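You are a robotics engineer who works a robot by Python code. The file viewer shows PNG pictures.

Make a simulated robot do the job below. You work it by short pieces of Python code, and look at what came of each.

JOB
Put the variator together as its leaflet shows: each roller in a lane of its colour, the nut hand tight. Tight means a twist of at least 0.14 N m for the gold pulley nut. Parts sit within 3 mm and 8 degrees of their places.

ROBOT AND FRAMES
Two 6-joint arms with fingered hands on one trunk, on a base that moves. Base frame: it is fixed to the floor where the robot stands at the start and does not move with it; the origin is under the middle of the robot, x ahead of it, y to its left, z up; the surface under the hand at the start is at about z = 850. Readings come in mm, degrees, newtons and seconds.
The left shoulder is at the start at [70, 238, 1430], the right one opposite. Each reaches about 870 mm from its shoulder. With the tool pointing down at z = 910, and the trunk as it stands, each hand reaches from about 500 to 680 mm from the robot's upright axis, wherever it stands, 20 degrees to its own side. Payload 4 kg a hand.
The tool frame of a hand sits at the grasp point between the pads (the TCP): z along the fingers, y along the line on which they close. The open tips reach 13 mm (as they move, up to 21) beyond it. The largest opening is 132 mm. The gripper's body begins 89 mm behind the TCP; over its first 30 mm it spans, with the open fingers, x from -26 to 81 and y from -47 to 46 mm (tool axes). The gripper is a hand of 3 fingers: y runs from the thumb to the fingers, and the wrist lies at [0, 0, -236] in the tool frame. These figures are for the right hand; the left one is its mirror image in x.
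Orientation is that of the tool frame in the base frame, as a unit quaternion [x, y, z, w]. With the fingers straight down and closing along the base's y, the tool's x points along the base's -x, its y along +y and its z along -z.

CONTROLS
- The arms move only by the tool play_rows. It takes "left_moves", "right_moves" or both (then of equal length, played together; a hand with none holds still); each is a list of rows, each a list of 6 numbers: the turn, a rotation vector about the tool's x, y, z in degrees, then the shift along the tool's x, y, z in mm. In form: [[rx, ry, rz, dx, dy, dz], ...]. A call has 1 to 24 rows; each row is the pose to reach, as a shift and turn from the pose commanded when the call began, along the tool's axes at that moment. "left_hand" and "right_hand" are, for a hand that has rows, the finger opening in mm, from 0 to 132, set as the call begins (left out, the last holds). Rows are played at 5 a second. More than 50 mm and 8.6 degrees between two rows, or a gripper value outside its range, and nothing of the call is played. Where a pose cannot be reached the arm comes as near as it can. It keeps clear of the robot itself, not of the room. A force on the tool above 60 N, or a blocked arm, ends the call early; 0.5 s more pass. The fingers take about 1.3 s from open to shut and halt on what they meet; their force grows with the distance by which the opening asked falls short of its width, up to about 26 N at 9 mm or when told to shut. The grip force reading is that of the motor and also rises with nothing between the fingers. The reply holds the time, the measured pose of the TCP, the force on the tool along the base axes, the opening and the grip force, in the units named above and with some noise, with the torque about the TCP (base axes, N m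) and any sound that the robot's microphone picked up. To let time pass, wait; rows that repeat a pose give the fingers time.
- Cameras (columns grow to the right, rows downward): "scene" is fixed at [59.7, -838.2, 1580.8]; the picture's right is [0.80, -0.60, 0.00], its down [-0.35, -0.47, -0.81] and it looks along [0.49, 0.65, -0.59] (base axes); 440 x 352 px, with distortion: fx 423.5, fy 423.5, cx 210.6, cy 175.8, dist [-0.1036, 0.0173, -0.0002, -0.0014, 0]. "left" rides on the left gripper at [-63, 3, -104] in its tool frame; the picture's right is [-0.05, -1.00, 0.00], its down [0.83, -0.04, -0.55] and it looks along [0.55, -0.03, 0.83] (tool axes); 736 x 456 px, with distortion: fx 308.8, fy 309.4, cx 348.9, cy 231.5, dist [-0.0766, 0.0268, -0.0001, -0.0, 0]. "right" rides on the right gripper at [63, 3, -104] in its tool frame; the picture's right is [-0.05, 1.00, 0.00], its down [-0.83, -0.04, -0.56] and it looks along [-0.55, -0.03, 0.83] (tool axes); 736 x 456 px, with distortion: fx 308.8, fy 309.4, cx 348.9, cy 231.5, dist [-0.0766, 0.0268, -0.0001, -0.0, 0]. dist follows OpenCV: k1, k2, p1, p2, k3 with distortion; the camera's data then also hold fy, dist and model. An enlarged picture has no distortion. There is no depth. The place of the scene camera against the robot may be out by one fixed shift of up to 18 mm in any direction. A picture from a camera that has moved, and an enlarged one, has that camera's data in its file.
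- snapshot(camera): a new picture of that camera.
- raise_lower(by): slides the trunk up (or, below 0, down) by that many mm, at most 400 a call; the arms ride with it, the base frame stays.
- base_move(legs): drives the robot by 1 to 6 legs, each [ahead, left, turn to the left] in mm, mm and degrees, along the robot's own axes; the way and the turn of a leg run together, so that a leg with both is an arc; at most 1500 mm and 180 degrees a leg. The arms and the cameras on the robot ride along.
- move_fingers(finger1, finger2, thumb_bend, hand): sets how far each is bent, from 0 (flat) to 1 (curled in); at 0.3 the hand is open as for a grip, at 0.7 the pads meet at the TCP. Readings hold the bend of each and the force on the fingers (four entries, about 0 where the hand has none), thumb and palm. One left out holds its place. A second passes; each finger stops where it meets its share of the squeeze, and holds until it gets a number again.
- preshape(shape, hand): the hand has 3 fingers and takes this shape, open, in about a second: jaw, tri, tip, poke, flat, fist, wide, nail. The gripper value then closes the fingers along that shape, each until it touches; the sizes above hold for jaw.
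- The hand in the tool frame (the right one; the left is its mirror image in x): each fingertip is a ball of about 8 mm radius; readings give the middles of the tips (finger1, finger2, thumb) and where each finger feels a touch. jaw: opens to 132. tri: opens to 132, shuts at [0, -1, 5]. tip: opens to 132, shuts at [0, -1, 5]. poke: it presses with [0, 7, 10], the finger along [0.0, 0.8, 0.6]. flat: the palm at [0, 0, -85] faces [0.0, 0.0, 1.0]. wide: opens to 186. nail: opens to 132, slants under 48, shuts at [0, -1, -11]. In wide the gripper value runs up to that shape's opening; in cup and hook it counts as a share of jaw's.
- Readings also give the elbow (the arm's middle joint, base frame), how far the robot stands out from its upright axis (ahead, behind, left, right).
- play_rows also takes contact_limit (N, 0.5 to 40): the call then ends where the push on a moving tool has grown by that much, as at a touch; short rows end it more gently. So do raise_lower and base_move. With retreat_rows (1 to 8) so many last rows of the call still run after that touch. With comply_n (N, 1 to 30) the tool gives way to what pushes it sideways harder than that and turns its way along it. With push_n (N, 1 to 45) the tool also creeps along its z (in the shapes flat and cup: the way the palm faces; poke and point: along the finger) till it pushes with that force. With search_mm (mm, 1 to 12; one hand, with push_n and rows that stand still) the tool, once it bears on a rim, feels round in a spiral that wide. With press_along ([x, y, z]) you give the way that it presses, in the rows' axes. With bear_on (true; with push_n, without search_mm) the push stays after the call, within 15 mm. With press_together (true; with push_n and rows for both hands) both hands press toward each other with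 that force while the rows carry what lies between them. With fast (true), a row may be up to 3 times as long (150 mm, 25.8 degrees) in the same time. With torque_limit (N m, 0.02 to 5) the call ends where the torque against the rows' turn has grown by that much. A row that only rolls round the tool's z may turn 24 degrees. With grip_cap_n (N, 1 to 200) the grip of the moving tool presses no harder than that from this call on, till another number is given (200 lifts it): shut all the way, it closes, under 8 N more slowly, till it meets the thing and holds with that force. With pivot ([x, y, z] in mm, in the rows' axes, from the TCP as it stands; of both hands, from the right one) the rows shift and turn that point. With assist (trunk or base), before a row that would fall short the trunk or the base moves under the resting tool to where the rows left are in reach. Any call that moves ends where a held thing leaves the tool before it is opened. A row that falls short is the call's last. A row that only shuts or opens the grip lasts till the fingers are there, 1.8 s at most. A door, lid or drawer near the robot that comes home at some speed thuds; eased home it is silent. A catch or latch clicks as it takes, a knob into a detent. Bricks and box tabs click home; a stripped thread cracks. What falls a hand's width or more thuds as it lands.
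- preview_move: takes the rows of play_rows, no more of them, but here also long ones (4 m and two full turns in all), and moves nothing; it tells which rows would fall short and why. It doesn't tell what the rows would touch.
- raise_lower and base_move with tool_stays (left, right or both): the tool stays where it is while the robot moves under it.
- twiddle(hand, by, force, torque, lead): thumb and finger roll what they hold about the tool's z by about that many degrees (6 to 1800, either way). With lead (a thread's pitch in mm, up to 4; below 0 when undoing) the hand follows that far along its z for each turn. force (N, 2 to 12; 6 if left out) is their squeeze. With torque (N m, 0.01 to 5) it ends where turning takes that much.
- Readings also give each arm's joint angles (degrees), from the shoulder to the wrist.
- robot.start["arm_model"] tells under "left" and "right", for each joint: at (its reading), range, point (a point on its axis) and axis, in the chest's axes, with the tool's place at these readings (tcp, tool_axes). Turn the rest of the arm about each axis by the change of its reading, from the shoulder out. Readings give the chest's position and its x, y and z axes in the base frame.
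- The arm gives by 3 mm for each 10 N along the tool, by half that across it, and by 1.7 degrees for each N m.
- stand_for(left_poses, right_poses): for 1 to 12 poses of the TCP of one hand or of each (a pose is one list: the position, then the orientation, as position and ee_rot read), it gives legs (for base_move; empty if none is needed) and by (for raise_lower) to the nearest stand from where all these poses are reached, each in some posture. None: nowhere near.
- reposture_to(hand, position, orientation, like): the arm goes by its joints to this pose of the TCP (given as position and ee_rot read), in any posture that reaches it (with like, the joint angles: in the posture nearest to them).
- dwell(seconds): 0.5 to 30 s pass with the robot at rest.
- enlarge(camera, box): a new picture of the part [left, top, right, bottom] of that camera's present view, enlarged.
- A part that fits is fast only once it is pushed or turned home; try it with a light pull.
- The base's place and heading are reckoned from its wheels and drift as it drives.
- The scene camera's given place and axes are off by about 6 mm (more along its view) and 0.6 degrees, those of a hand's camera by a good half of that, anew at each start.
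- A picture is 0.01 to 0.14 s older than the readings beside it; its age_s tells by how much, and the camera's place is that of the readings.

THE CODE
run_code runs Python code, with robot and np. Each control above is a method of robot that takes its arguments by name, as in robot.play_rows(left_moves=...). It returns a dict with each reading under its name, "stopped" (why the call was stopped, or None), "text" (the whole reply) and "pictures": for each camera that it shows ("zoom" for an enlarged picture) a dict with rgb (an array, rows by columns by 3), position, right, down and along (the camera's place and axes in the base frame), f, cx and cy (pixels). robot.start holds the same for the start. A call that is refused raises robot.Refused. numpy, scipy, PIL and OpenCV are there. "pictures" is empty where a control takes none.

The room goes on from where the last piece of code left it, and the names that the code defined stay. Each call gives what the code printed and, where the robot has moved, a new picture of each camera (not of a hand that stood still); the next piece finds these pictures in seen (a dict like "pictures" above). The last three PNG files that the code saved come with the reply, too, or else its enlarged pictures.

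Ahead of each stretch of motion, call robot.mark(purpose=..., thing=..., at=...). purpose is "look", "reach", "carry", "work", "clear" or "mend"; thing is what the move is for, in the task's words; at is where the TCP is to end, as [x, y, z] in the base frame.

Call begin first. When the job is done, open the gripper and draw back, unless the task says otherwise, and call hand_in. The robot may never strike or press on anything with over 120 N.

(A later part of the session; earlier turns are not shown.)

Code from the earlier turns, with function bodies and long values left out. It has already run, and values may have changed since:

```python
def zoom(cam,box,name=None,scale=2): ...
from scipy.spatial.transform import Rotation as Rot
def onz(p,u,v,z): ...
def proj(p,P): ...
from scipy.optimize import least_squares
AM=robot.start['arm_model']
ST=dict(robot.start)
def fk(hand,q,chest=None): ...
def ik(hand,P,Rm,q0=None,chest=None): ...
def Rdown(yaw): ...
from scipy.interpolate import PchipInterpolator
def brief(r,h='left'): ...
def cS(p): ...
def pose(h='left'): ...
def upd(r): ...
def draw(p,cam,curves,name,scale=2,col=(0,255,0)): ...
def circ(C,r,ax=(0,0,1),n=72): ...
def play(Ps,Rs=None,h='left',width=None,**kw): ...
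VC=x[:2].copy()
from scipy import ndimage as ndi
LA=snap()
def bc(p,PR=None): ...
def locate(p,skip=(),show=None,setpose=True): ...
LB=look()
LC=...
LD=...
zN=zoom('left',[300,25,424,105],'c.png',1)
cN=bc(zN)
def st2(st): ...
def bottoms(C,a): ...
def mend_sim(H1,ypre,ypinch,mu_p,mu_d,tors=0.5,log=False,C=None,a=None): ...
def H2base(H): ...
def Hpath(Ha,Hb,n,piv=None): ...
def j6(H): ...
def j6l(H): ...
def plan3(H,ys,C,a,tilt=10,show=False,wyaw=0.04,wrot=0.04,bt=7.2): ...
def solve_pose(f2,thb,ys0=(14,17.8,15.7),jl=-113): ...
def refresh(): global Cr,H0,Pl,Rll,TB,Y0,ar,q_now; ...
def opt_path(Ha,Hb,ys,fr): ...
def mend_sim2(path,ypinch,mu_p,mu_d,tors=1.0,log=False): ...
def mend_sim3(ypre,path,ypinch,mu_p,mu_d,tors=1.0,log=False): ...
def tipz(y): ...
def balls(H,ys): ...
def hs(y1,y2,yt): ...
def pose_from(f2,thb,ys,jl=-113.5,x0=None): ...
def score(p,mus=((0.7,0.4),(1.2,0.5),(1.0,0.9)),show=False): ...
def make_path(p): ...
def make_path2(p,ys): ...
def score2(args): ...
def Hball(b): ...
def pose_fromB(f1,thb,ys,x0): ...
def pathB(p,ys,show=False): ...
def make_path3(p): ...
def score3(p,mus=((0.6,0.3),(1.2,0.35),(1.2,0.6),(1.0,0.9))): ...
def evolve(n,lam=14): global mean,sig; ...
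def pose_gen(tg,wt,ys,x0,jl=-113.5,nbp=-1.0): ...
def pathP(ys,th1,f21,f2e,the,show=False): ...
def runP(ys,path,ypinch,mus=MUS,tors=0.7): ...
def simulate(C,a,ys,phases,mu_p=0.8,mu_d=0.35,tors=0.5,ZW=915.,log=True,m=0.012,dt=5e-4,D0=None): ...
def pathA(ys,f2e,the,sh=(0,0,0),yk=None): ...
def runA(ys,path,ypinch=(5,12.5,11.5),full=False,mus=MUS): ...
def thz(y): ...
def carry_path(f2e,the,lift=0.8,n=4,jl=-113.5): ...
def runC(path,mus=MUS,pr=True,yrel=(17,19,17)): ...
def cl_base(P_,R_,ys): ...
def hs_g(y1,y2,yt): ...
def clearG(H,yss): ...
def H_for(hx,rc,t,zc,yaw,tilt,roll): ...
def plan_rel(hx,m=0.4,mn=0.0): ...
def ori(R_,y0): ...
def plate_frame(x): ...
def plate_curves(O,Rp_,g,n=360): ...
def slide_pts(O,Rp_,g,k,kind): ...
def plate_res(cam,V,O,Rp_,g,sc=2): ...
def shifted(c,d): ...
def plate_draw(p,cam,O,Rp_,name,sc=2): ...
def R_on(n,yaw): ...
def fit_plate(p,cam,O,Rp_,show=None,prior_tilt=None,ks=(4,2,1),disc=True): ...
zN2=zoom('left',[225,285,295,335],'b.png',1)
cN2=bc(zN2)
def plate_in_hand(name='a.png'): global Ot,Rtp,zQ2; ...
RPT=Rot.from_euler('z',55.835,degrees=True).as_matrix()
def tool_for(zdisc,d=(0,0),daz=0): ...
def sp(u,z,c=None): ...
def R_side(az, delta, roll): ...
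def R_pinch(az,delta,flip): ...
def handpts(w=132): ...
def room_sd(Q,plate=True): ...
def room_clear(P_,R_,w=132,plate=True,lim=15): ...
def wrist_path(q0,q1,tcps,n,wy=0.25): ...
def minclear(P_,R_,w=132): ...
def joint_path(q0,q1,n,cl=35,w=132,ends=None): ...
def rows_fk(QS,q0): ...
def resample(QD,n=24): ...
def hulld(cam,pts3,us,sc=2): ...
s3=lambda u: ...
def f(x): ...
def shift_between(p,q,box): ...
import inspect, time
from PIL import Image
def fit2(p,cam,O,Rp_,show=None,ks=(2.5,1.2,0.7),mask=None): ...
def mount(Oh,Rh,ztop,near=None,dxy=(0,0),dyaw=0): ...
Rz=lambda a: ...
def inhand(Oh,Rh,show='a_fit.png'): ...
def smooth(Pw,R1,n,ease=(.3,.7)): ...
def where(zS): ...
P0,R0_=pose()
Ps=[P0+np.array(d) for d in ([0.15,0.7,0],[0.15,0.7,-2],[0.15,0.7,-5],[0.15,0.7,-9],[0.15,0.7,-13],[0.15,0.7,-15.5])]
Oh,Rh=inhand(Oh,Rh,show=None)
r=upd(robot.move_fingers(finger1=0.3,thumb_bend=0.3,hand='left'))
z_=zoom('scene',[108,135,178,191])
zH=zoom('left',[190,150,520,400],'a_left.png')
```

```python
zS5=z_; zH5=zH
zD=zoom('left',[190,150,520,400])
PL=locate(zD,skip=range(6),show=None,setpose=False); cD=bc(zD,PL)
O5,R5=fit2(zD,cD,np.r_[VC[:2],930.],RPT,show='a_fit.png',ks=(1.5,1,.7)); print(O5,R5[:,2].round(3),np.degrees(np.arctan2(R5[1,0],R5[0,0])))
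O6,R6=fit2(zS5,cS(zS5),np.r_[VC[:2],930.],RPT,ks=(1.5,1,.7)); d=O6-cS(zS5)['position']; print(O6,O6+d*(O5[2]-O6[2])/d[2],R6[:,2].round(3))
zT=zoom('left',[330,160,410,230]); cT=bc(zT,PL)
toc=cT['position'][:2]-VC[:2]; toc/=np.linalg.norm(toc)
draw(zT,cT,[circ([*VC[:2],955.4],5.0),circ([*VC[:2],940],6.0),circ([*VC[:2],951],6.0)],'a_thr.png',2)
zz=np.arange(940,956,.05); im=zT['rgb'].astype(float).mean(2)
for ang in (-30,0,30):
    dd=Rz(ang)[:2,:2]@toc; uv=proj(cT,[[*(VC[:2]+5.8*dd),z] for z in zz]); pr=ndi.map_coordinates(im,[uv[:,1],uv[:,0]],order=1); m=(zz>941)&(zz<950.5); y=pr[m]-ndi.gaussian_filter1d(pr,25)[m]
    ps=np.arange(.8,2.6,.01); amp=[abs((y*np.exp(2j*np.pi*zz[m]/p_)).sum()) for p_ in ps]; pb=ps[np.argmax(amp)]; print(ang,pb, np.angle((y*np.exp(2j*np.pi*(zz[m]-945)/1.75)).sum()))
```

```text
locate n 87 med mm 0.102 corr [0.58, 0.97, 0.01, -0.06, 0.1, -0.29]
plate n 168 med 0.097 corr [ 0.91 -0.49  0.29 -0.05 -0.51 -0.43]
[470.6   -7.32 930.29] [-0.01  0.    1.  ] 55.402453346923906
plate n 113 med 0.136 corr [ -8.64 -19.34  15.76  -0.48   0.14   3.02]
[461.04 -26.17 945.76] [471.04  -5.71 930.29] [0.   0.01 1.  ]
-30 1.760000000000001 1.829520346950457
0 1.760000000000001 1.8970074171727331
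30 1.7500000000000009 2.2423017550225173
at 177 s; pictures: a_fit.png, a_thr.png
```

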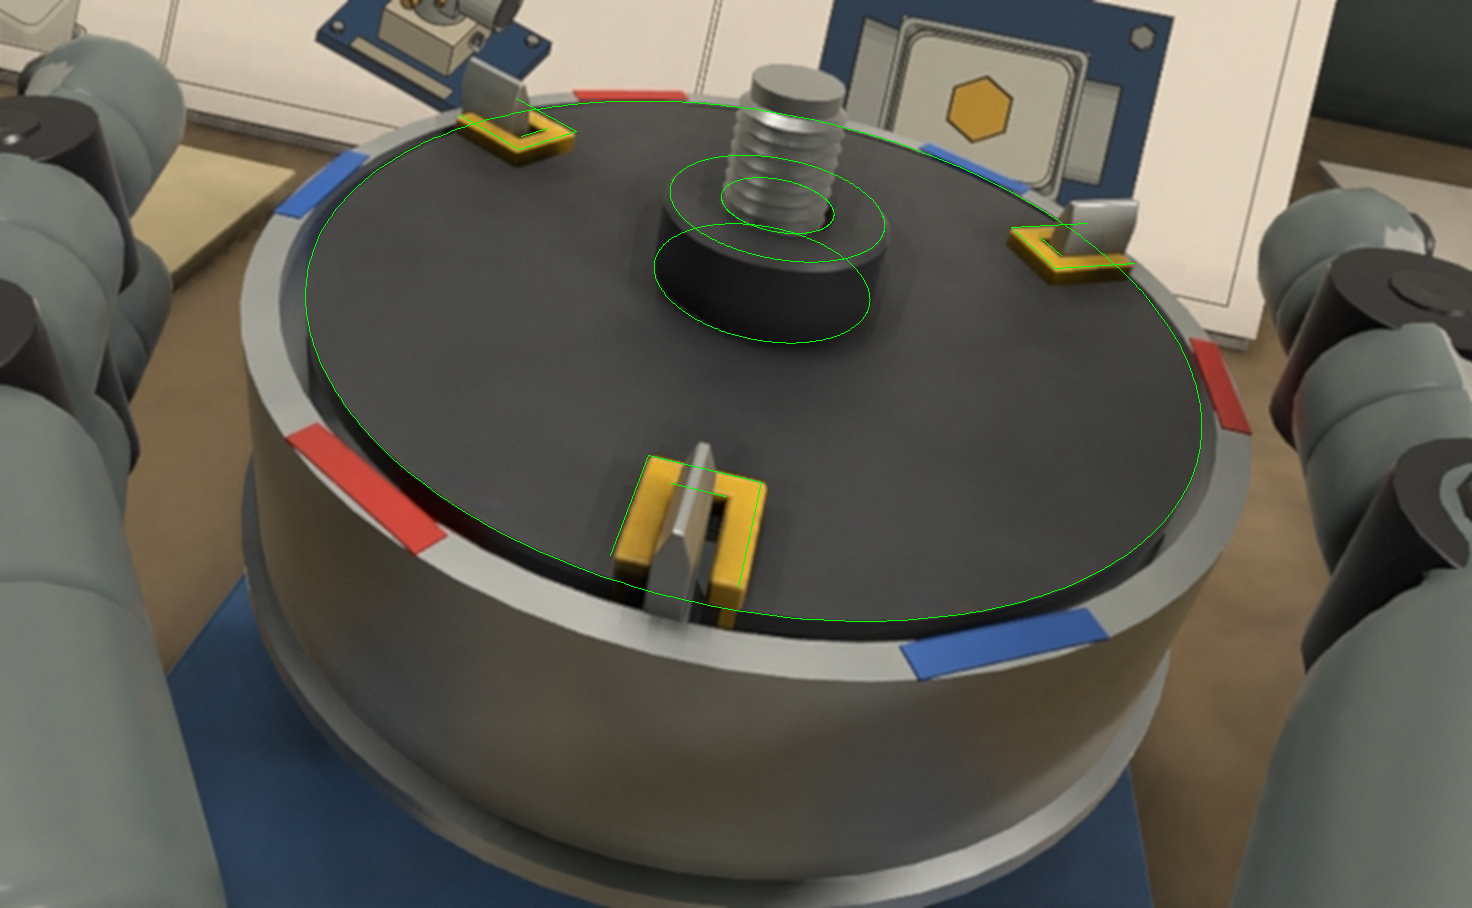

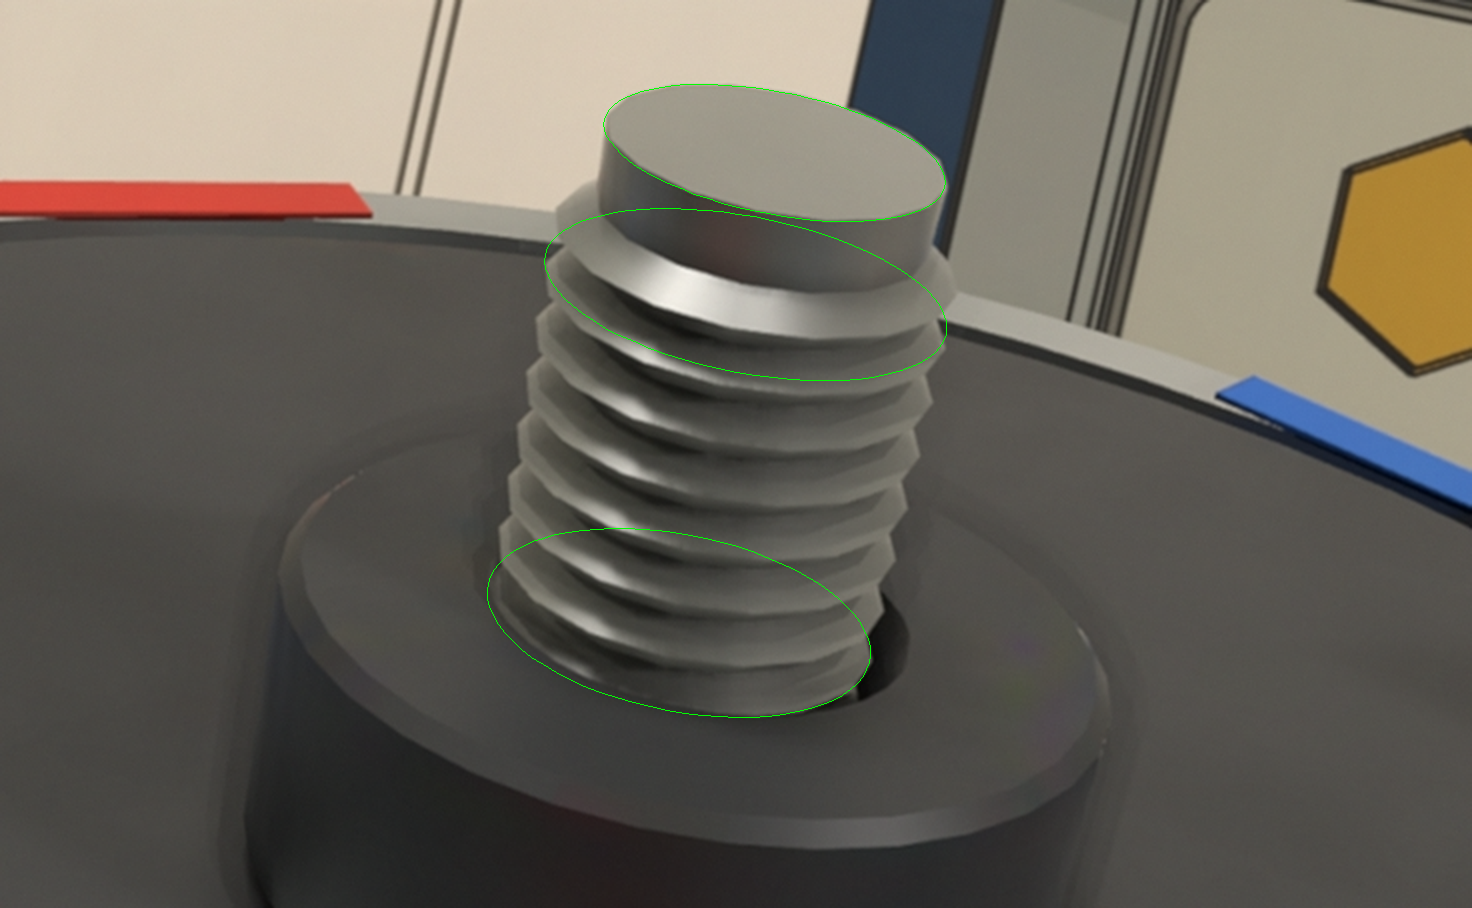

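```python
uv=proj(cS(zoom('scene',[0,0,440,352])),[[443,328,861]])[0]; print(uv)
zNS=zoom('scene',[int(uv[0]-12),int(uv[1]-10),int(uv[0]+13),int(uv[1]+10)]); print(zNS['rgb'].shape,zNS['f'])
ims=[Image.fromarray(p['rgb']) for p in (zNS,zN,zN2)]; print([i.size for i in ims])
W_=sum(i.width for i in ims); H_=max(i.height for i in ims); M_=Image.new('RGB',(W_,H_)); x_=0
for i in ims: M_.paste(i,(x_,0)); x_+=i.width
M_.save('a_nut.png')
for c in (cN,cN2): print(np.round(c['position']),np.round(c['along'],2),c['f'])
```

```text
[ 91.15 141.42]
(351, 440, 3) 6124.8
[(440, 351), (736, 454), (736, 454)]
[426. 306. 998.] [ 0.18  0.6  -0.78] 1643.3
[ 504.  156. 1006.] [-0.38  0.44 -0.81] 2710.4
at 177 s; pictures: a_nut.png
```

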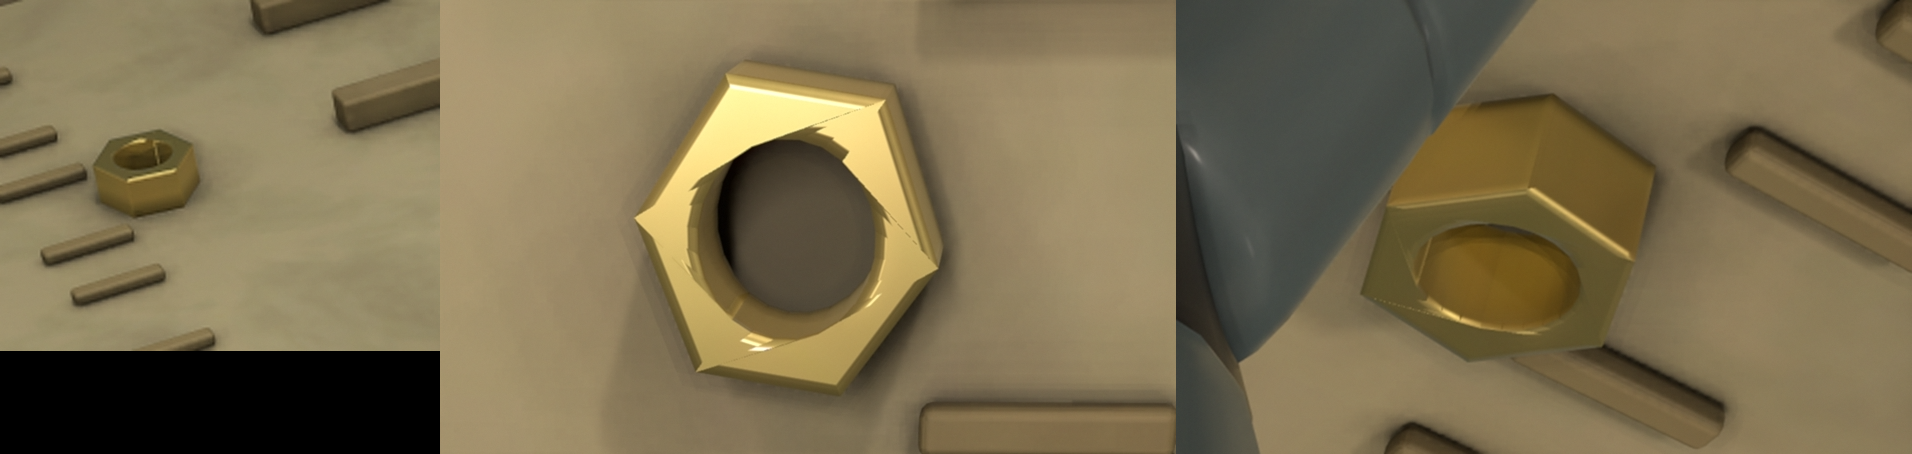

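```python
obs=[(cN,[(287,77),(445,101),(498,267),(403,394),(257,371),(196,217)],[(306,60),(455,85),(503,250)]),(cN2,[(212,208),(356,190),(458,262),(424,347),(295,361),(186,293)],[(377,94),(479,168)])]
def hexpts(c,R_,yaw,z): a=np.radians(yaw+60*np.arange(6)); return np.c_[c[0]+R_*np.cos(a),c[1]+R_*np.sin(a),np.full(6,z)]
def res(x):
    o=[]
    for i,(c,T,B) in enumerate(obs):
        off=x[6+2*i:8+2*i]; sc=c['f']/np.linalg.norm(c['position']-[443,328,862])
        for pts,z in ((T,x[2]),(B,x[2]-x[3])):
            uv=proj(c,hexpts(x[:2]+off,x[4],x[5],z))
            for p_ in pts: o+=list((uv[np.argmin(np.linalg.norm(uv-p_,axis=1))]-p_)/sc/.2)
    return np.r_[o,x[6:]/0.8,(x[2]-x[3]-855.8)/.7]
best=min((least_squares(res,[443,328,866,10,11,y0,0,0,0,0]) for y0 in (0,15,30,45)),key=lambda s:s.cost); xN=best.x; print(xN.round(2),best.cost,'AF',xN[4]*np.sqrt(3))
def nutcurves(c,R_,yaw,zt,h):
    T=hexpts(c,R_,yaw,zt); B=hexpts(c,R_,yaw,zt-h); return [np.vstack([T,T[:1]]),np.vstack([B,B[:1]])]+[np.array([a,b]) for a,b in zip(T,B)]
draw(zNS,cS(zNS),nutcurves(xN[:2],xN[4],xN[5],xN[2],xN[3]),'a_nut.png',3)
for uv in [(738,402+25)]: pass
print('stick end',onz(cN,482,404,858.5),onz(cN,482,452,858.5), onz(cN2,570,140,858.5), onz(cN2,535,430,858.5))
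```

```text
[444.06 326.92 865.76   9.47  11.   -13.01  -0.33  -0.77   0.33   0.77] 10.363569660388288 AF 19.060307759565735
stick end [434.87 339.49 858.5 ] [434.99 343.14 858.5 ] [434.   310.18 858.5 ] [416.86 343.43 858.5 ]
at 177 s; pictures: a_nut.png
```

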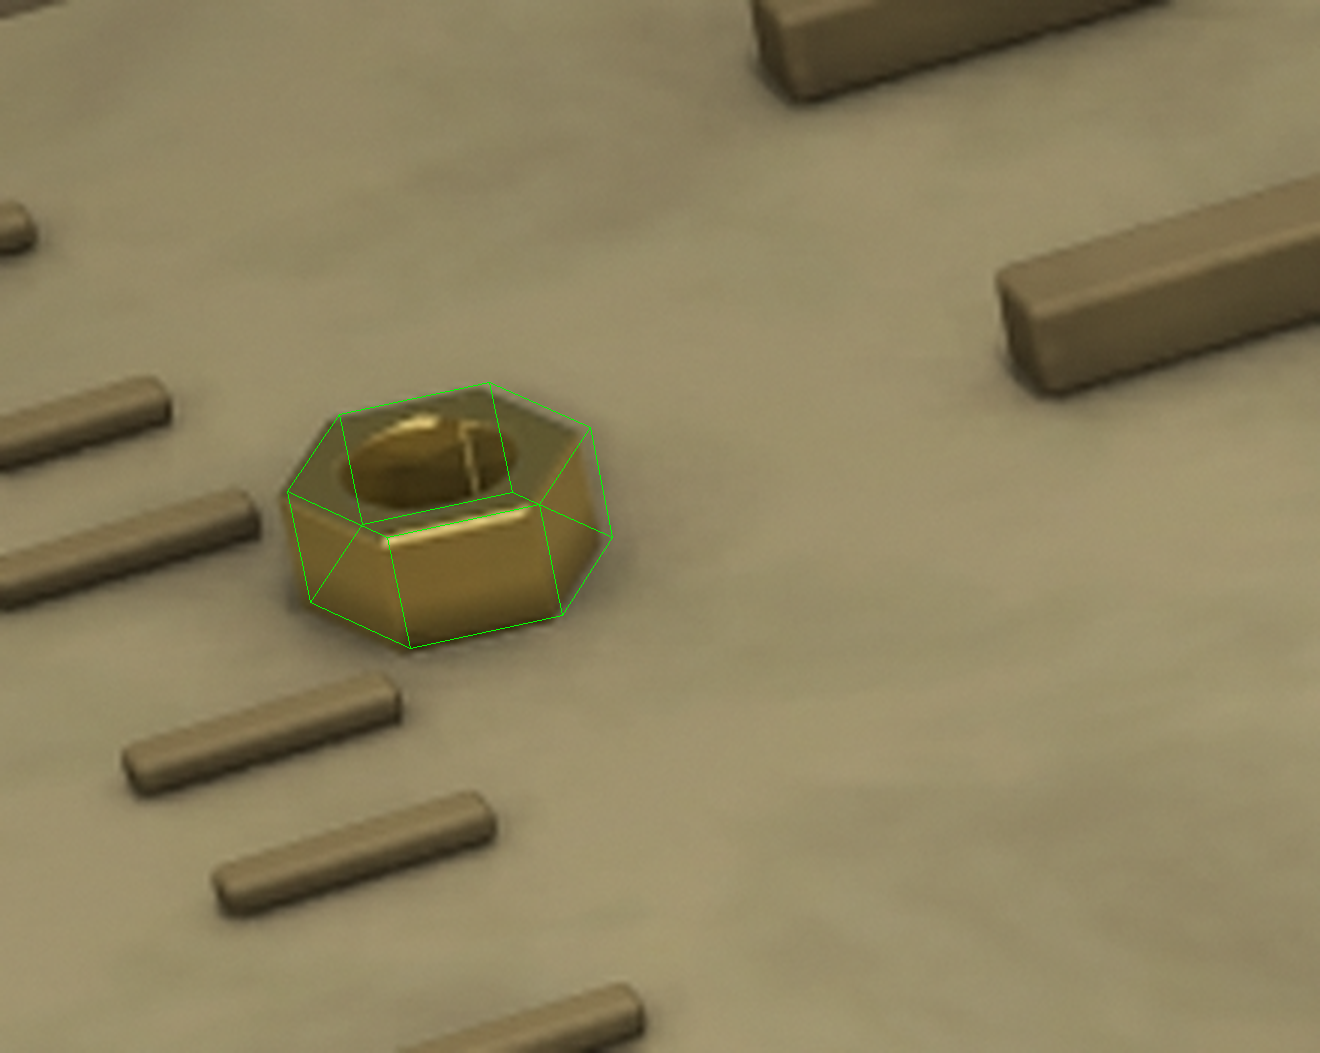

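```python
NC=np.array([443.8,327.2]); 
for nm,P_ in (('nut',[*NC,870]),('nut hi',[*NC,950]),('shaft',[*VC[:2],965]),('shaft lo',[*VC[:2],945])):
    for yw in (167,107,47,-13,-73,-133):
        for q0 in ([-40,5,0,60,0,-60,90+yw*.5],):
            best=None
            for j7 in (-120,0,120):
                q,e,_=ik('left',np.array(P_,float),Rdown(yw),q0=[-40,5,0,60,0,-60,j7]); q[6]=(q[6]+180)%360-180
                if abs(q[4])<100 and e<1: best=q
            print(nm,yw,None if best is None else best.round())
print(AM['left']['range'])
```

```text
nut 167 [ -25.   55.    0.   79.   60.  -59. -102.]
nut 107 [ -25.   55.    0.   79.   60.  -59. -162.]
nut 47 [-25.  55.   0.  79.  60. -59. 138.]
nut -13 [-25.  55.   0.  79.  60. -59.  78.]
nut -73 [-25.  55.   0.  79.  60. -59.  18.]
nut -133 [-25.  55.   0.  79.  60. -59. -42.]
nut hi 167 None
nut hi 107 None
nut hi 47 None
nut hi -13 None
nut hi -73 None
nut hi -133 None
shaft 167 [  -8.    3.    0.  115.    4. -107.  -90.]
shaft 107 [  -8.    3.    0.  115.    4. -107. -150.]
shaft 47 [  -8.    3.    0.  115.    4. -107.  150.]
shaft -13 [  -8.    3.    0.  115.    4. -107.   90.]
shaft -73 [  -8.    3.    0.  115.    4. -107.   30.]
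shaft -133 [  -8.    3.    0.  115.    4. -107.  -30.]
shaft lo 167 [-78. 177.   0. 112.   4. -10.  82.]
shaft lo 107 [  -9.    3.    0.  112.    3. -103. -150.]
shaft lo 47 [  -9.    3.    0.  112.    3. -103.  150.]
shaft lo -13 [  -9.    3.    0.  112.    3. -103.   90.]
shaft lo -73 [  -9.    3.    0.  112.    3. -103.   30.]
shaft lo -133 [ -78. -183.    0.  112.    4.  -10.  142.]
[[-66.0, 170.0], [-23.0, 147.0], [0.0, 0.0], [2.0, 144.0], [-164.0, 164.0], [-115.0, 115.0], [-172.0, 172.0]]
at 177 s; pictures: none, as the robot has not moved
```

```python
cands=[]
def scan(nm,v,d=0):
    if isinstance(v,dict):
        if 'rgb' in v and hasattr(v['rgb'],'shape'):
            if abs(v['f']-308.8)<1: cands.append((nm,v))
        elif d<3:
            for k in list(v): scan(nm+'.'+str(k),v[k],d+1)
            if 'left_fingertips' in v: print(nm,v.get('time_s'),v.get('left_shape'),v.get('left_width'),v['left_fingertips'])
    elif isinstance(v,(list,tuple)) and d<2 and len(v)<60:
        for i,x in enumerate(v): scan(nm+'[%d]'%i,x,d+1)
for nm,v in list(globals().items()):
    if not nm.startswith('_') and nm not in('cands','obs'): scan(nm,v)
print([(n,np.round(v['position']).tolist()) for n,v in cands][:40])
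```

```text
r 176.8 fingers 129.6 [[-12.0, 71.0, 7.0], [11.8, 75.9, 3.9], [0.6, -74.2, 4.6]]
ST 176.8 fingers 129.6 [[-12.0, 71.0, 7.0], [11.8, 75.9, 3.9], [0.6, -74.2, 4.6]]
[('seen.right', [161.0, -504.0, 1005.0]), ('seen.left', [360.0, -5.0, 994.0]), ('L0', [300.0, 300.0, 1091.0]), ('R0', [557.0, -34.0, 1090.0]), ('ST.pictures.right', [557.0, -34.0, 1090.0]), ('ST.pictures.left', [300.0, 300.0, 1091.0]), ('L1', [417.0, 53.0, 1118.0]), ('L2', [613.0, 208.0, 1090.0]), ('L3', [617.0, 202.0, 1011.0]), ('L4', [628.0, 214.0, 1021.0]), ('L6', [534.0, -11.0, 1104.0]), ('L7', [532.0, -11.0, 1043.0]), ('L8', [531.0, -10.0, 1041.0]), ('L9', [545.0, 15.0, 1089.0]), ('LA', [638.0, 249.0, 1004.0]), ('Lst', [300.0, 300.0, 1091.0]), ('Rst', [557.0, -34.0, 1090.0]), ('LB', [506.0, 396.0, 1000.0]), ('LC', [522.0, 387.0, 988.0]), ('LD', [424.0, 308.0, 995.0])]
at 177 s; pictures: none, as the robot has not moved
```

```python
M_=Image.new('RGB',(1472,912))
for i,p in enumerate((LA,LB,LC,LD)): M_.paste(Image.fromarray(p['rgb']),((i%2)*736,(i//2)*456))
M_.save('a_old.png')
```

```text
at 177 s; pictures: a_old.png
```

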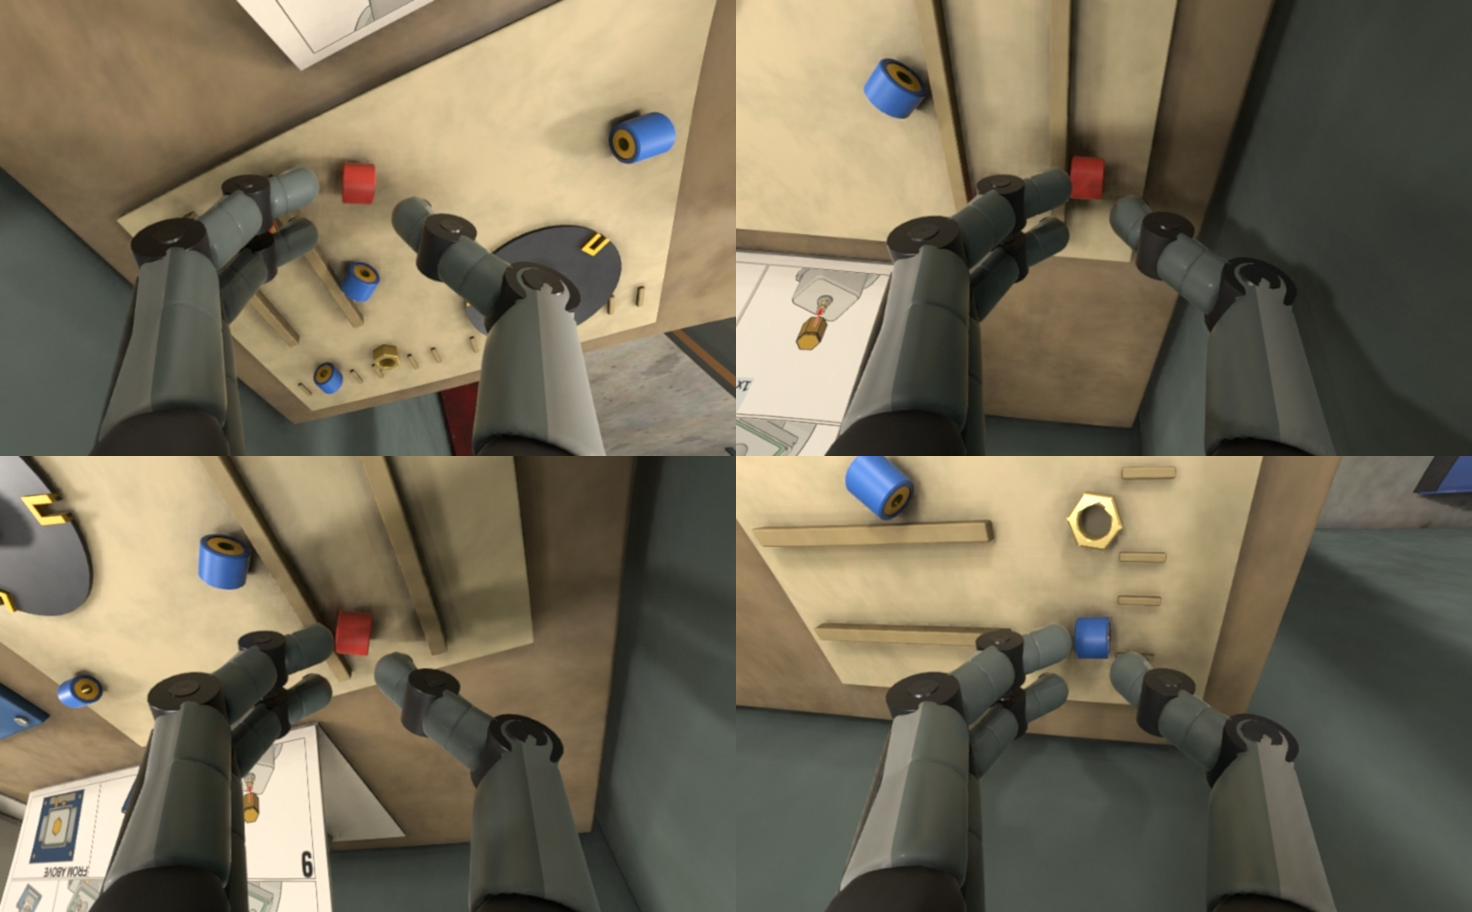

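```python
q0=np.array(ST['left_joint angles'],float); RN=Rdown(-73); PN=np.r_[NC,906.]-RN@[0,1.1,0]
q1,e,_=ik('left',PN,RN,q0=[-25,55,0,79,60,-59,18]); print(q1.round(1),e)
def pos_ik(P_,w,qi):
    f=lambda x:fk('left',[x[0],x[1],0,x[2],*w])[0]-P_
    x=least_squares(f,[qi[0],qi[1],qi[3]]).x; return np.array([x[0],x[1],0,x[2],*w])
W=[q0]
for P_,w in (((458,-2,966),(18,41,76)),((452,25,990),(23,28,71)),((455,130,988),(37,0,55)),((450,260,950),(54,-36,32))): W.append(pos_ik(np.array(P_,float),w,W[-1]))
W.append(q1); W=np.array(W); print(W.round())
ss=np.r_[0,np.cumsum([35,40,110,140,85])]; QD=PchipInterpolator(ss,W)(np.linspace(0,ss[-1],200))
QS,n1=resample(QD,22)
for q in QS:
    P_,R_,_=fk('left',q); print(P_.round(),q.round(),room_clear(P_,R_,132,plate=False,lim=20))
rows=rows_fk(QS,q0); print(robot.preview_move(left_moves=rows)['text'][:400])
```

```text
[-32.7  64.9   0.   86.5  67.1 -56.   24.4] 8.235174398170608e-11
[[-31.  -8.   0.  77.  18.  49.  77.]
 [-38.  -9.   0.  89.  18.  41.  76.]
 [-45.  -1.   0. 103.  23.  28.  71.]
 [-62.  90.   0. 112.  37.   0.  55.]
 [-55.  91.   0. 108.  54. -36.  32.]
 [-33.  65.   0.  87.  67. -56.  24.]]
[462.  -4. 951.] [-34.  -9.   0.  83.  18.  46.  77.] {'drum': 10}
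[457.   5. 978.] [-40.  -8.   0.  94.  19.  37.  75.] {}
[452.  25. 990.] [-46.  -1.   0. 103.  23.  28.  71.] {}
[443.  44. 982.] [-49.   8.   0. 105.  25.  23.  69.] {}
[440.  61. 979.] [-51.  18.   0. 107.  27.  20.  67.] {'drum': 15}
[440.  75. 979.] [-53.  28.   0. 108.  28.  18.  66.] {'drum': 7}
[442.  86. 980.] [-54.  38.   0. 109.  29.  16.  65.] {'drum': 9}
[445.  95. 981.] [-56.  48.   0. 110.  30.  13.  63.] {}
[449. 102. 982.] [-57.  58.   0. 110.  31.  11.  62.] {}
[453. 106. 982.] [-59.  68.   0. 111.  32.   9.  61.] {}
[458. 109. 982.] [-60.  78.   0. 112.  34.   7.  59.] {}
[461. 115. 979.] [-61.  87.   0. 112.  35.   3.  57.] {}
[459. 136. 966.] [-62.  90.   0. 112.  39.  -4.  53.] {}
[454. 163. 954.] [-61.  91.   0. 112.  42. -11.  48.] {}
[452. 191. 947.] [-60.  91.   0. 111.  46. -19.  42.] {}
[451. 221. 945.] [-58.  91.   0. 110.  49. -26.  37.] {}
[450. 251. 948.] [-56.  91.   0. 109.  53. -34.  33.] {}
[452. 280. 952.] [-53.  90.   0. 106.  56. -40.  30.] {}
[455. 310. 950.] [-48.  84.   0. 101.  60. -45.  28.] {}
[452. 330. 937.] [-42.  76.   0.  95.  63. -50.  26.] {}
[446. 332. 918.] [-36.  69.   0.  89.  66. -54.  25.] {}
[443. 327. 906.] [-33.  65.   0.  87.  67. -56.  24.] {}
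left hand would fall short: row 16, 17, 18, 19, 20 (row 16: the arm can't take that pose from this posture; short by 30.0 mm and 7.0 degrees; another posture of the arm reaches the last pose; with assist the robot looks for a place from which the rows are in reach)
left fingertips at the last pose, as now bent (base frame): [[517.0, 335.0, 896.0], [513.0, 360.0, 899.0], [374.0, 305.0, 900.0]]
at 177 s; pictures: scene
```

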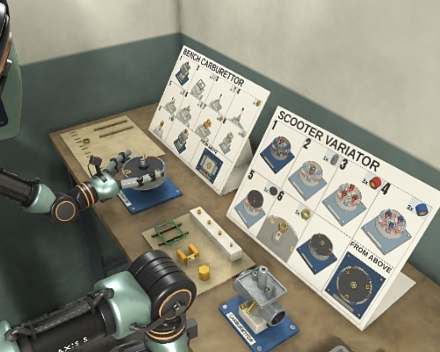

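```python
IDX=[0,1,3,4,5,6]; LO=np.array([-60,-8.2,10,-150,-110,-165.]); HI=np.array([150,130,135,150,110,165.])
def opt_path(q0,q1,wfun,K=5,M=30,margin=22,x0=None):
    S=np.linspace(0,1,M+2)[1:-1]
    def Q(x,s): q=q0+(q1-q0)*s; q[IDX]+=x.reshape(6,K)@np.sin(np.pi*s*np.arange(1,K+1)); return q
    def g(x):
        qs=np.array([q0]+[Q(x,s) for s in S]+[q1]); F=[fk('left',q) for q in qs]; Pp=np.array([f[0] for f in F]); o=[]
        for s,f in zip(S,F[1:-1]):
            H=handpts(wfun(s)); X=H[:,:3]@f[1].T+f[0]; D=np.min([v-H[:,3] for v in room_sd(X,False).values()],0); m=min(margin,8+120*s)
            o.append(np.maximum(m-D,0)*1.5)
        o.append(np.diff(qs[:,IDX],axis=0).ravel()*.8); o.append(np.diff(qs[:,IDX],2,axis=0).ravel()*2); o.append(np.diff(Pp,axis=0).ravel()*.35); o.append(np.diff(Pp,2,axis=0).ravel()*1.0)
        o.append(np.maximum(LO-qs[1:-1,IDX],0).ravel()*5); o.append(np.maximum(qs[1:-1,IDX]-HI,0).ravel()*5)
        return np.concatenate(o)
    s=least_squares(g,np.zeros(6*K) if x0 is None else x0,max_nfev=40); return [Q(s.x,v) for v in np.linspace(0,1,200)],s
# start from the hand-made path
x0=np.linalg.lstsq(np.sin(np.pi*np.linspace(0,1,200)[:,None]*np.arange(1,6)),(QD-(q0+(q1-q0)*np.linspace(0,1,200)[:,None]))[:,IDX],rcond=None)[0].T.ravel()
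t0=time.time(); QD2,s_=opt_path(q0,q1,lambda s:132,x0=x0); print(time.time()-t0,s_.cost)
QS,n1=resample(QD2,22)
for q in QS:
    P_,R_,_=fk('left',q); print(P_.round(),q.round(),room_clear(P_,R_,132,plate=False,lim=25))
rows=rows_fk(QS,q0); print(robot.preview_move(left_moves=rows)['text'][:400])
```

```text
15.961909294128418 660.3964908820809
[463.   4. 943.] [-32.  -8.   0.  79.  20.  49.  78.] {'drum': 7}
[459.  20. 955.] [-35.  -8.   0.  84.  25.  47.  82.] {'drum': 16}
[456.  39. 964.] [-37.  -7.   0.  89.  30.  44.  84.] {'drum': 23}
[456.  60. 967.] [-39.  -4.   0.  92.  35.  41.  85.] {}
[460.  81. 966.] [-41.   2.   0.  95.  40.  37.  84.] {}
[466. 101. 961.] [-42.   9.   0.  96.  44.  32.  83.] {}
[472. 121. 956.] [-43.  16.   0.  97.  49.  28.  81.] {}
[476. 138. 950.] [-45.  23.   0.  98.  52.  24.  78.] {'drum': 22}
[479. 152. 943.] [-46.  30.   0.  98.  55.  20.  76.] {'drum': 23}
[481. 164. 937.] [-46.  35.   0.  98.  57.  16.  73.] {}
[483. 174. 931.] [-47.  40.   0.  98.  59.  12.  70.] {}
[484. 184. 925.] [-47.  45.   0.  98.  61.   7.  67.] {}
[484. 193. 919.] [-47.  49.   0.  98.  62.   2.  65.] {}
[484. 203. 915.] [-47.  53.   0.  98.  64.  -3.  61.] {}
[484. 214. 911.] [-46.  57.   0.  97.  65.  -8.  58.] {}
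[482. 226. 908.] [-46.  61.   0.  97.  66. -14.  54.] {'mat': 24}
[479. 240. 907.] [-44.  63.   0.  96.  66. -21.  50.] {'mat': 22}
[474. 256. 906.] [-43.  65.   0.  95.  67. -28.  46.] {'mat': 22}
[466. 274. 905.] [-40.  66.   0.  94.  67. -36.  40.] {'mat': 23}
[458. 296. 904.] [-38.  66.   0.  91.  67. -44.  34.] {}
[448. 317. 905.] [-34.  65.   0.  88.  67. -52.  28.] {}
[443. 327. 906.] [-33.  65.   0.  87.  67. -56.  24.] {}
every row is in reach
left fingertips at the last pose, as now bent (base frame): [[517.0, 335.0, 896.0], [513.0, 360.0, 899.0], [374.0, 305.0, 900.0]]
at 177 s; pictures: scene
```

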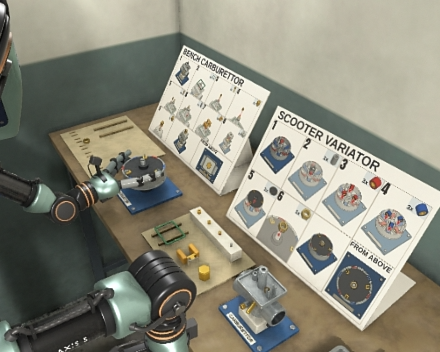

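```python
Pf0,Rf0,_=fk('left',q0); F=[fk('left',q) for q in QS]
Ps=[Pf0+[-1,1,9]]+[f[0]+[0,0,np.interp(i,[0,1,3,8],[14,12,7,0])] for i,f in enumerate(F)]; Rs=[Rf0]+[f[1] for f in F]
rows=[list(map(float,np.r_[np.degrees(Rot.from_matrix(Rf0.T@R_).as_rotvec()),Rf0.T@(P_-Pf0)])) for P_,R_ in zip(Ps,Rs)]
print([round(float(np.degrees(Rot.from_matrix(a.T@b).magnitude())),1) for a,b in zip(Rs[:-1],Rs[1:])])
t=robot.preview_move(left_moves=rows)['text']; print(t[:300])
if 'short' not in t:
    robot.mark(purpose='reach',thing='gold pulley nut',at=PN.round().tolist())
    r=upd(robot.play_rows(left_moves=rows,left_hand=132.)); brief(r); print(ST['left_shape'],ST['left_fingertips'])
```

```text
[3.9, 7.8, 6.3, 3.5, 3.7, 5.9, 7.5, 7.8, 7.8, 7.8, 7.8, 7.8, 7.8, 8.1, 8.4, 8.4, 8.4, 8.4, 8.4, 7.9, 7.2, 3.6]
left hand would fall short: row 3 (row 3: the arm would meet the robot's body; short by 7.0 mm and 3.0 degrees; another posture of the arm reaches the last pose; with assist the robot looks for a place from which the rows are in reach)
left fingertips at the last pose, as now bent (base frame): [[51
at 177 s; pictures: scene
```

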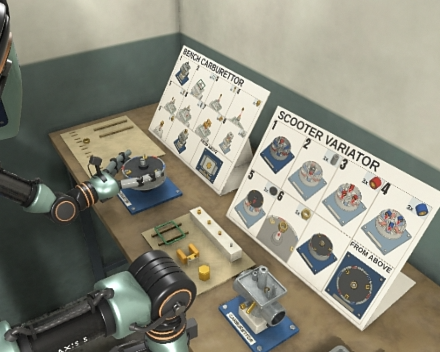

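```python
dq=np.array([-2.2,0,0,4.9,0,-2.7,-0.9])/16.4
QS2=[q0+dq*9+[0,-.2,0,0,0,0,0]]+[q+dq*np.interp(i,[0,1,3,8],[13,11,6,0]) for i,q in enumerate(QS)]
for q in QS2[:6]:
    P_,R_,_=fk('left',q); print(P_.round(),q.round(1),room_clear(P_,R_,132,plate=False,lim=25))
rows=rows_fk(QS2,q0)
t=robot.preview_move(left_moves=rows)['text']; print(t[:300])
if 'short' not in t:
    robot.mark(purpose='reach',thing='gold pulley nut',at=PN.round().tolist())
    r=upd(robot.play_rows(left_moves=rows,left_hand=132.)); brief(r); print(ST['left_shape'],ST['left_fingertips'])
```

```text
[465.  -3. 945.] [-32.5  -7.9   0.   79.5  17.8  47.8  76.2] {'drum': 9}
[464.   5. 956.] [-34.2  -8.    0.   83.   20.   46.4  77.6] {'drum': 11}
[459.  21. 966.] [-36.5  -8.2   0.   87.2  24.8  44.9  81. ] {'drum': 18}
[456.  39. 973.] [-38.6  -7.    0.   91.2  30.   42.7  83.6] {}
[456.  59. 974.] [-40.2  -3.6   0.   94.2  35.1  39.6  84.7] {}
[460.  79. 971.] [-41.6   1.9   0.   96.4  40.   35.7  84.2] {}
every row is in reach
left fingertips at the last pose, as now bent (base frame): [[517.0, 335.0, 896.0], [513.0, 360.0, 899.0], [374.0, 305.0, 900.0]]
t 182.4 stop None P [444.2 326.9 903.6] yaw -73.0 z [-0.005, -0.004, -1.0] F [-0.5, -1.3, -0.2] T [-0.01, 0.01, -0.01] w 131.9 gf 0.0 q [-32.6, 64.8, 0.0, 86.5, 67.1, -56.2, 24.4]
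  > left joints allow a turn about the tool's z of: [190.0, -140.0]
tip [[-11.5, 73.3, 6.0], [11.8, 74.3, 5.3], [-0.1, -74.8, 3.4]]
at 182 s; pictures: scene, left
```

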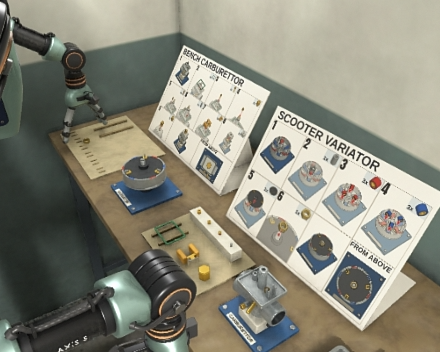

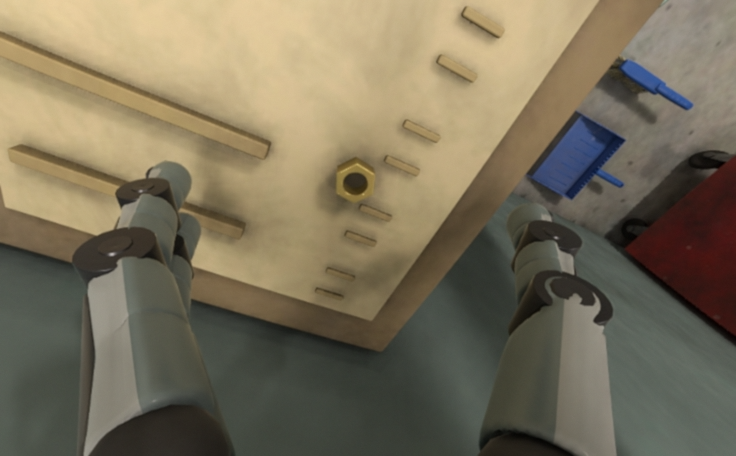

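```python
zN3=zoom('left',[305,145,425,225]); cN3=bc(zN3)
def fit_hex(p,cam,O,Rn,show=None,ks=(2.,1.,.6),free=(0,1,5),H=9.55,RH=10.97,bore=None):
    im=ndi.gaussian_filter(p['rgb'].astype(float),(1,1,0)); Y=(im[...,0]+im[...,1]-2*im[...,2])/(im.sum(2)+20); Hh,Ww=Y.shape
    sc=cam['f']/((O-cam['position'])@cam['along']); free=list(free); x=np.zeros(6)
    PR=lambda x:(O+x[:3],Rot.from_rotvec(np.radians(x[3:])).as_matrix()@Rn)
    T=hexpts((0,0),RH,0,0.); B=hexpts((0,0),RH,0,-H); V=np.vstack([T,B])
    from scipy.spatial import ConvexHull
    for k in ks:
        O1,R1=PR(x); uv=proj(cam,O1+V@R1.T); hv=ConvexHull(uv).vertices; cen=uv.mean(0); A=[];Bq=[];N=[]; ts=np.arange(-k*sc,k*sc,.25)
        for a,b in zip(hv,np.roll(hv,-1)):
            e=uv[b]-uv[a]
            if np.linalg.norm(e)<4*sc: continue
            e/=np.linalg.norm(e); n=np.array([e[1],-e[0]]); n*=np.sign(n@(uv[a]-cen))
            for t in np.linspace(.2,.8,7):
                X=V[a]+(V[b]-V[a])*t; u=proj(cam,O1+R1@X)[0]; xy=u+ts[:,None]*n; gr=-np.gradient(ndi.map_coordinates(Y,[xy[:,1],xy[:,0]],order=1))*4*sc; j=np.argmax(gr)
                if gr[j]>.15 and 0<j<len(ts)-1: A.append(X);Bq.append(xy[j]);N.append(n)
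        A,Bq,N=map(np.array,(A,Bq,N))
        def fr(y):
            xx=x.copy(); xx[free]=y; O1,R1=PR(xx); return np.r_[((proj(cam,O1+A@R1.T)-Bq)*N).sum(1)/sc/.1,y/4]
        s=least_squares(fr,x[free],loss='cauchy'); x[free]=s.x
    print('hex n',len(A),'med',round(float(np.median(np.abs(s.fun[:len(A)])))*.1,3),x.round(2)); O1,R1=PR(x)
    if show:
        T1=O1+T@R1.T; B1=O1+B@R1.T; draw(p,cam,[np.vstack([T1,T1[:1]]),np.vstack([B1,B1[:1]]),circ(O1,6.0,R1[:,2])],show,2)
    return O1,R1
ON,RNn=fit_hex(zN3,cN3,np.r_[NC,865.4],Rz(-13),show='a_nut.png',ks=(3,2,1,.6),free=(0,1,2,5)); P,Rm=pose(); print(ON,Rm.T@(ON-P),np.degrees(np.arctan2(RNn[1,0],RNn[0,0])))
ON2,RNn2=fit_hex(zN3,cN3,np.r_[ON[:2],865.4],RNn); print(ON2,Rm.T@(ON2-P))
```

```text
hex n 42 med 0.042 [-0.39 -0.06  2.48  0.    0.    0.18]
[443.41 327.14 867.88] [ 0.53 -0.47 35.72] -12.815179453971577
hex n 42 med 0.109 [-0.28  1.15  0.    0.    0.    0.11]
[443.13 328.29 865.4 ] [ 1.72 -0.39 38.2 ]
at 182 s; pictures: a_nut.png
```

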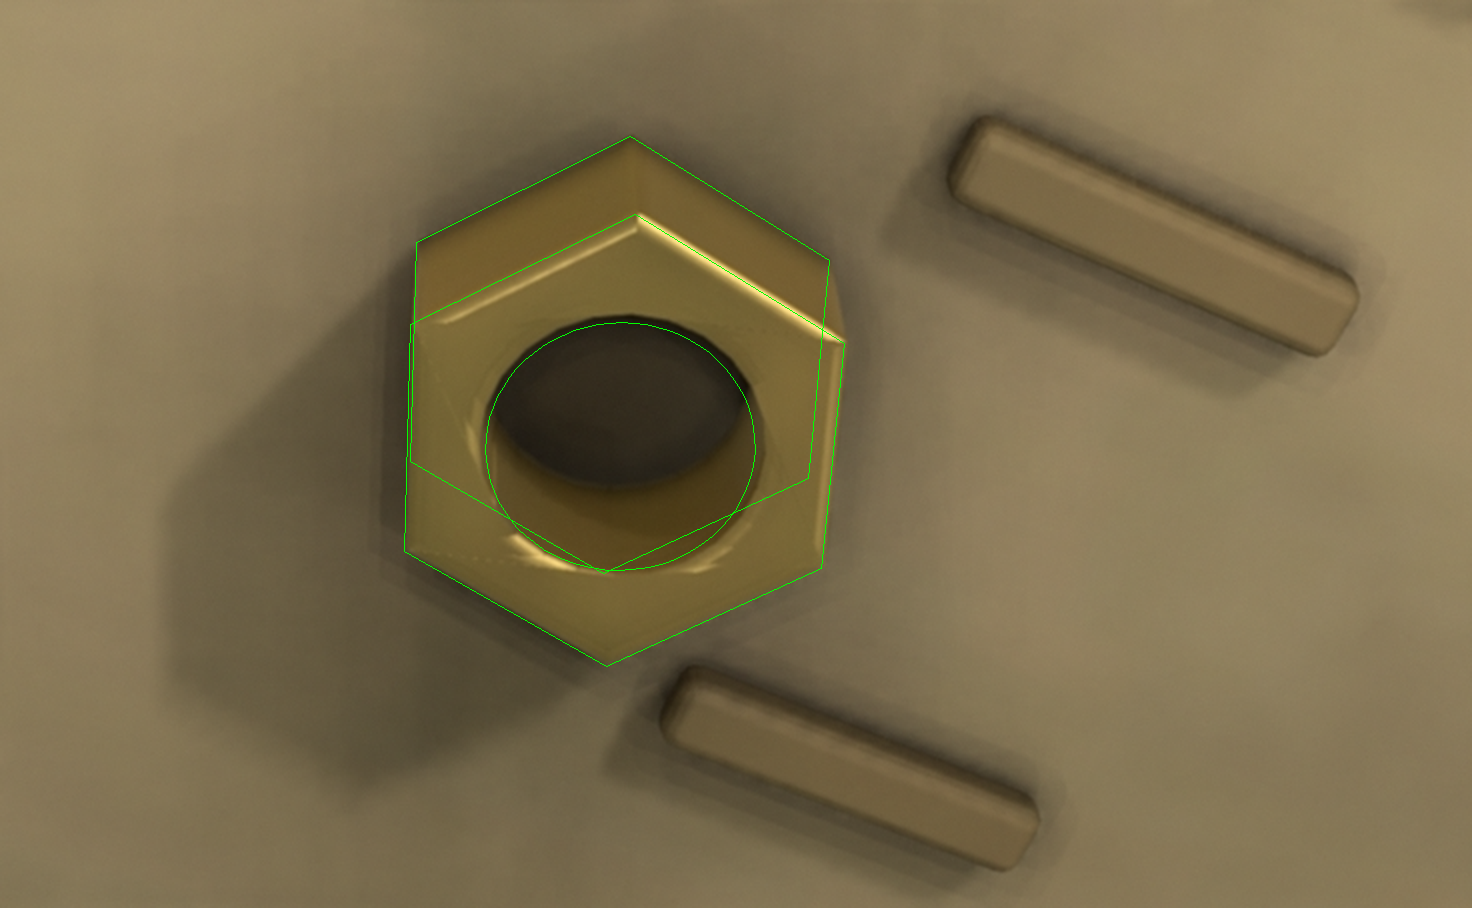

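```python
P0,R0_=pose(); d=R0_@np.array([1.2,-0.4-0.8,0]); d[2]=0
Rg=Rdown(-72.8)
zs=[902.5,900.5,898,895,891,886.5,881.5,877,873,870,867.5]; uu=[.3,.6,.9]+[1]*8
Ps=[np.r_[(P0+d*u)[:2],z] for u,z in zip(uu,zs)]
robot.mark(purpose='reach',thing='gold pulley nut',at=[*Ps[-1][:2].round().tolist(),870])
r=play(Ps,[Rg]*len(Ps),width=24,contact_limit=2.5); print(ST['left_fingertips'],ST['left_finger forces'],ST.get('left_touch'))
zN4=zoom('left',[290,160,430,260]); cN4=bc(zN4); P,Rm=pose()
ON,RNn=fit_hex(zN4,cN4,np.r_[ON2[:2],865.4],RNn,show='a_nut.png',ks=(3,2,1,.6),free=(0,1,2,5)); print(ON,Rm.T@(ON-P))
```

```text
t 185.1 stop stopped in row 11 (left hand): the force on the tool changed by as much as was asked; the commanded pose now lies on the row's line, as far along as the tool got P [445.4 327.1 874.2] yaw -73.2 z [-0.003, -0.0, -1.0] F [0.3, -0.4, 0.6] T [0.01, 0.01, -0.03] w 20.8 gf 19.2 q [-26.7, 56.8, 0.0, 81.2, 60.8, -58.7, 19.7]
  > left joints allow a turn about the tool's z of: [190.0, -150.0]
  > stopped in row 11 (left hand): the force on the tool changed by as much as was asked; the commanded pose now lies on the row's line, as far along as the tool got
[[-12.5, 13.7, 3.0], [11.7, 14.2, 3.0], [0.4, -14.8, 1.3]] [0.3, 0.1, 0.0, 0.0, 0.2, 0.1] None
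hex n 32 med 0.077 [ 3.87 -0.42  1.27  0.    0.   -3.44]
[446.99 327.87 866.67] [0.27 1.77 7.53]
at 185 s; pictures: scene, left, a_nut.png
```

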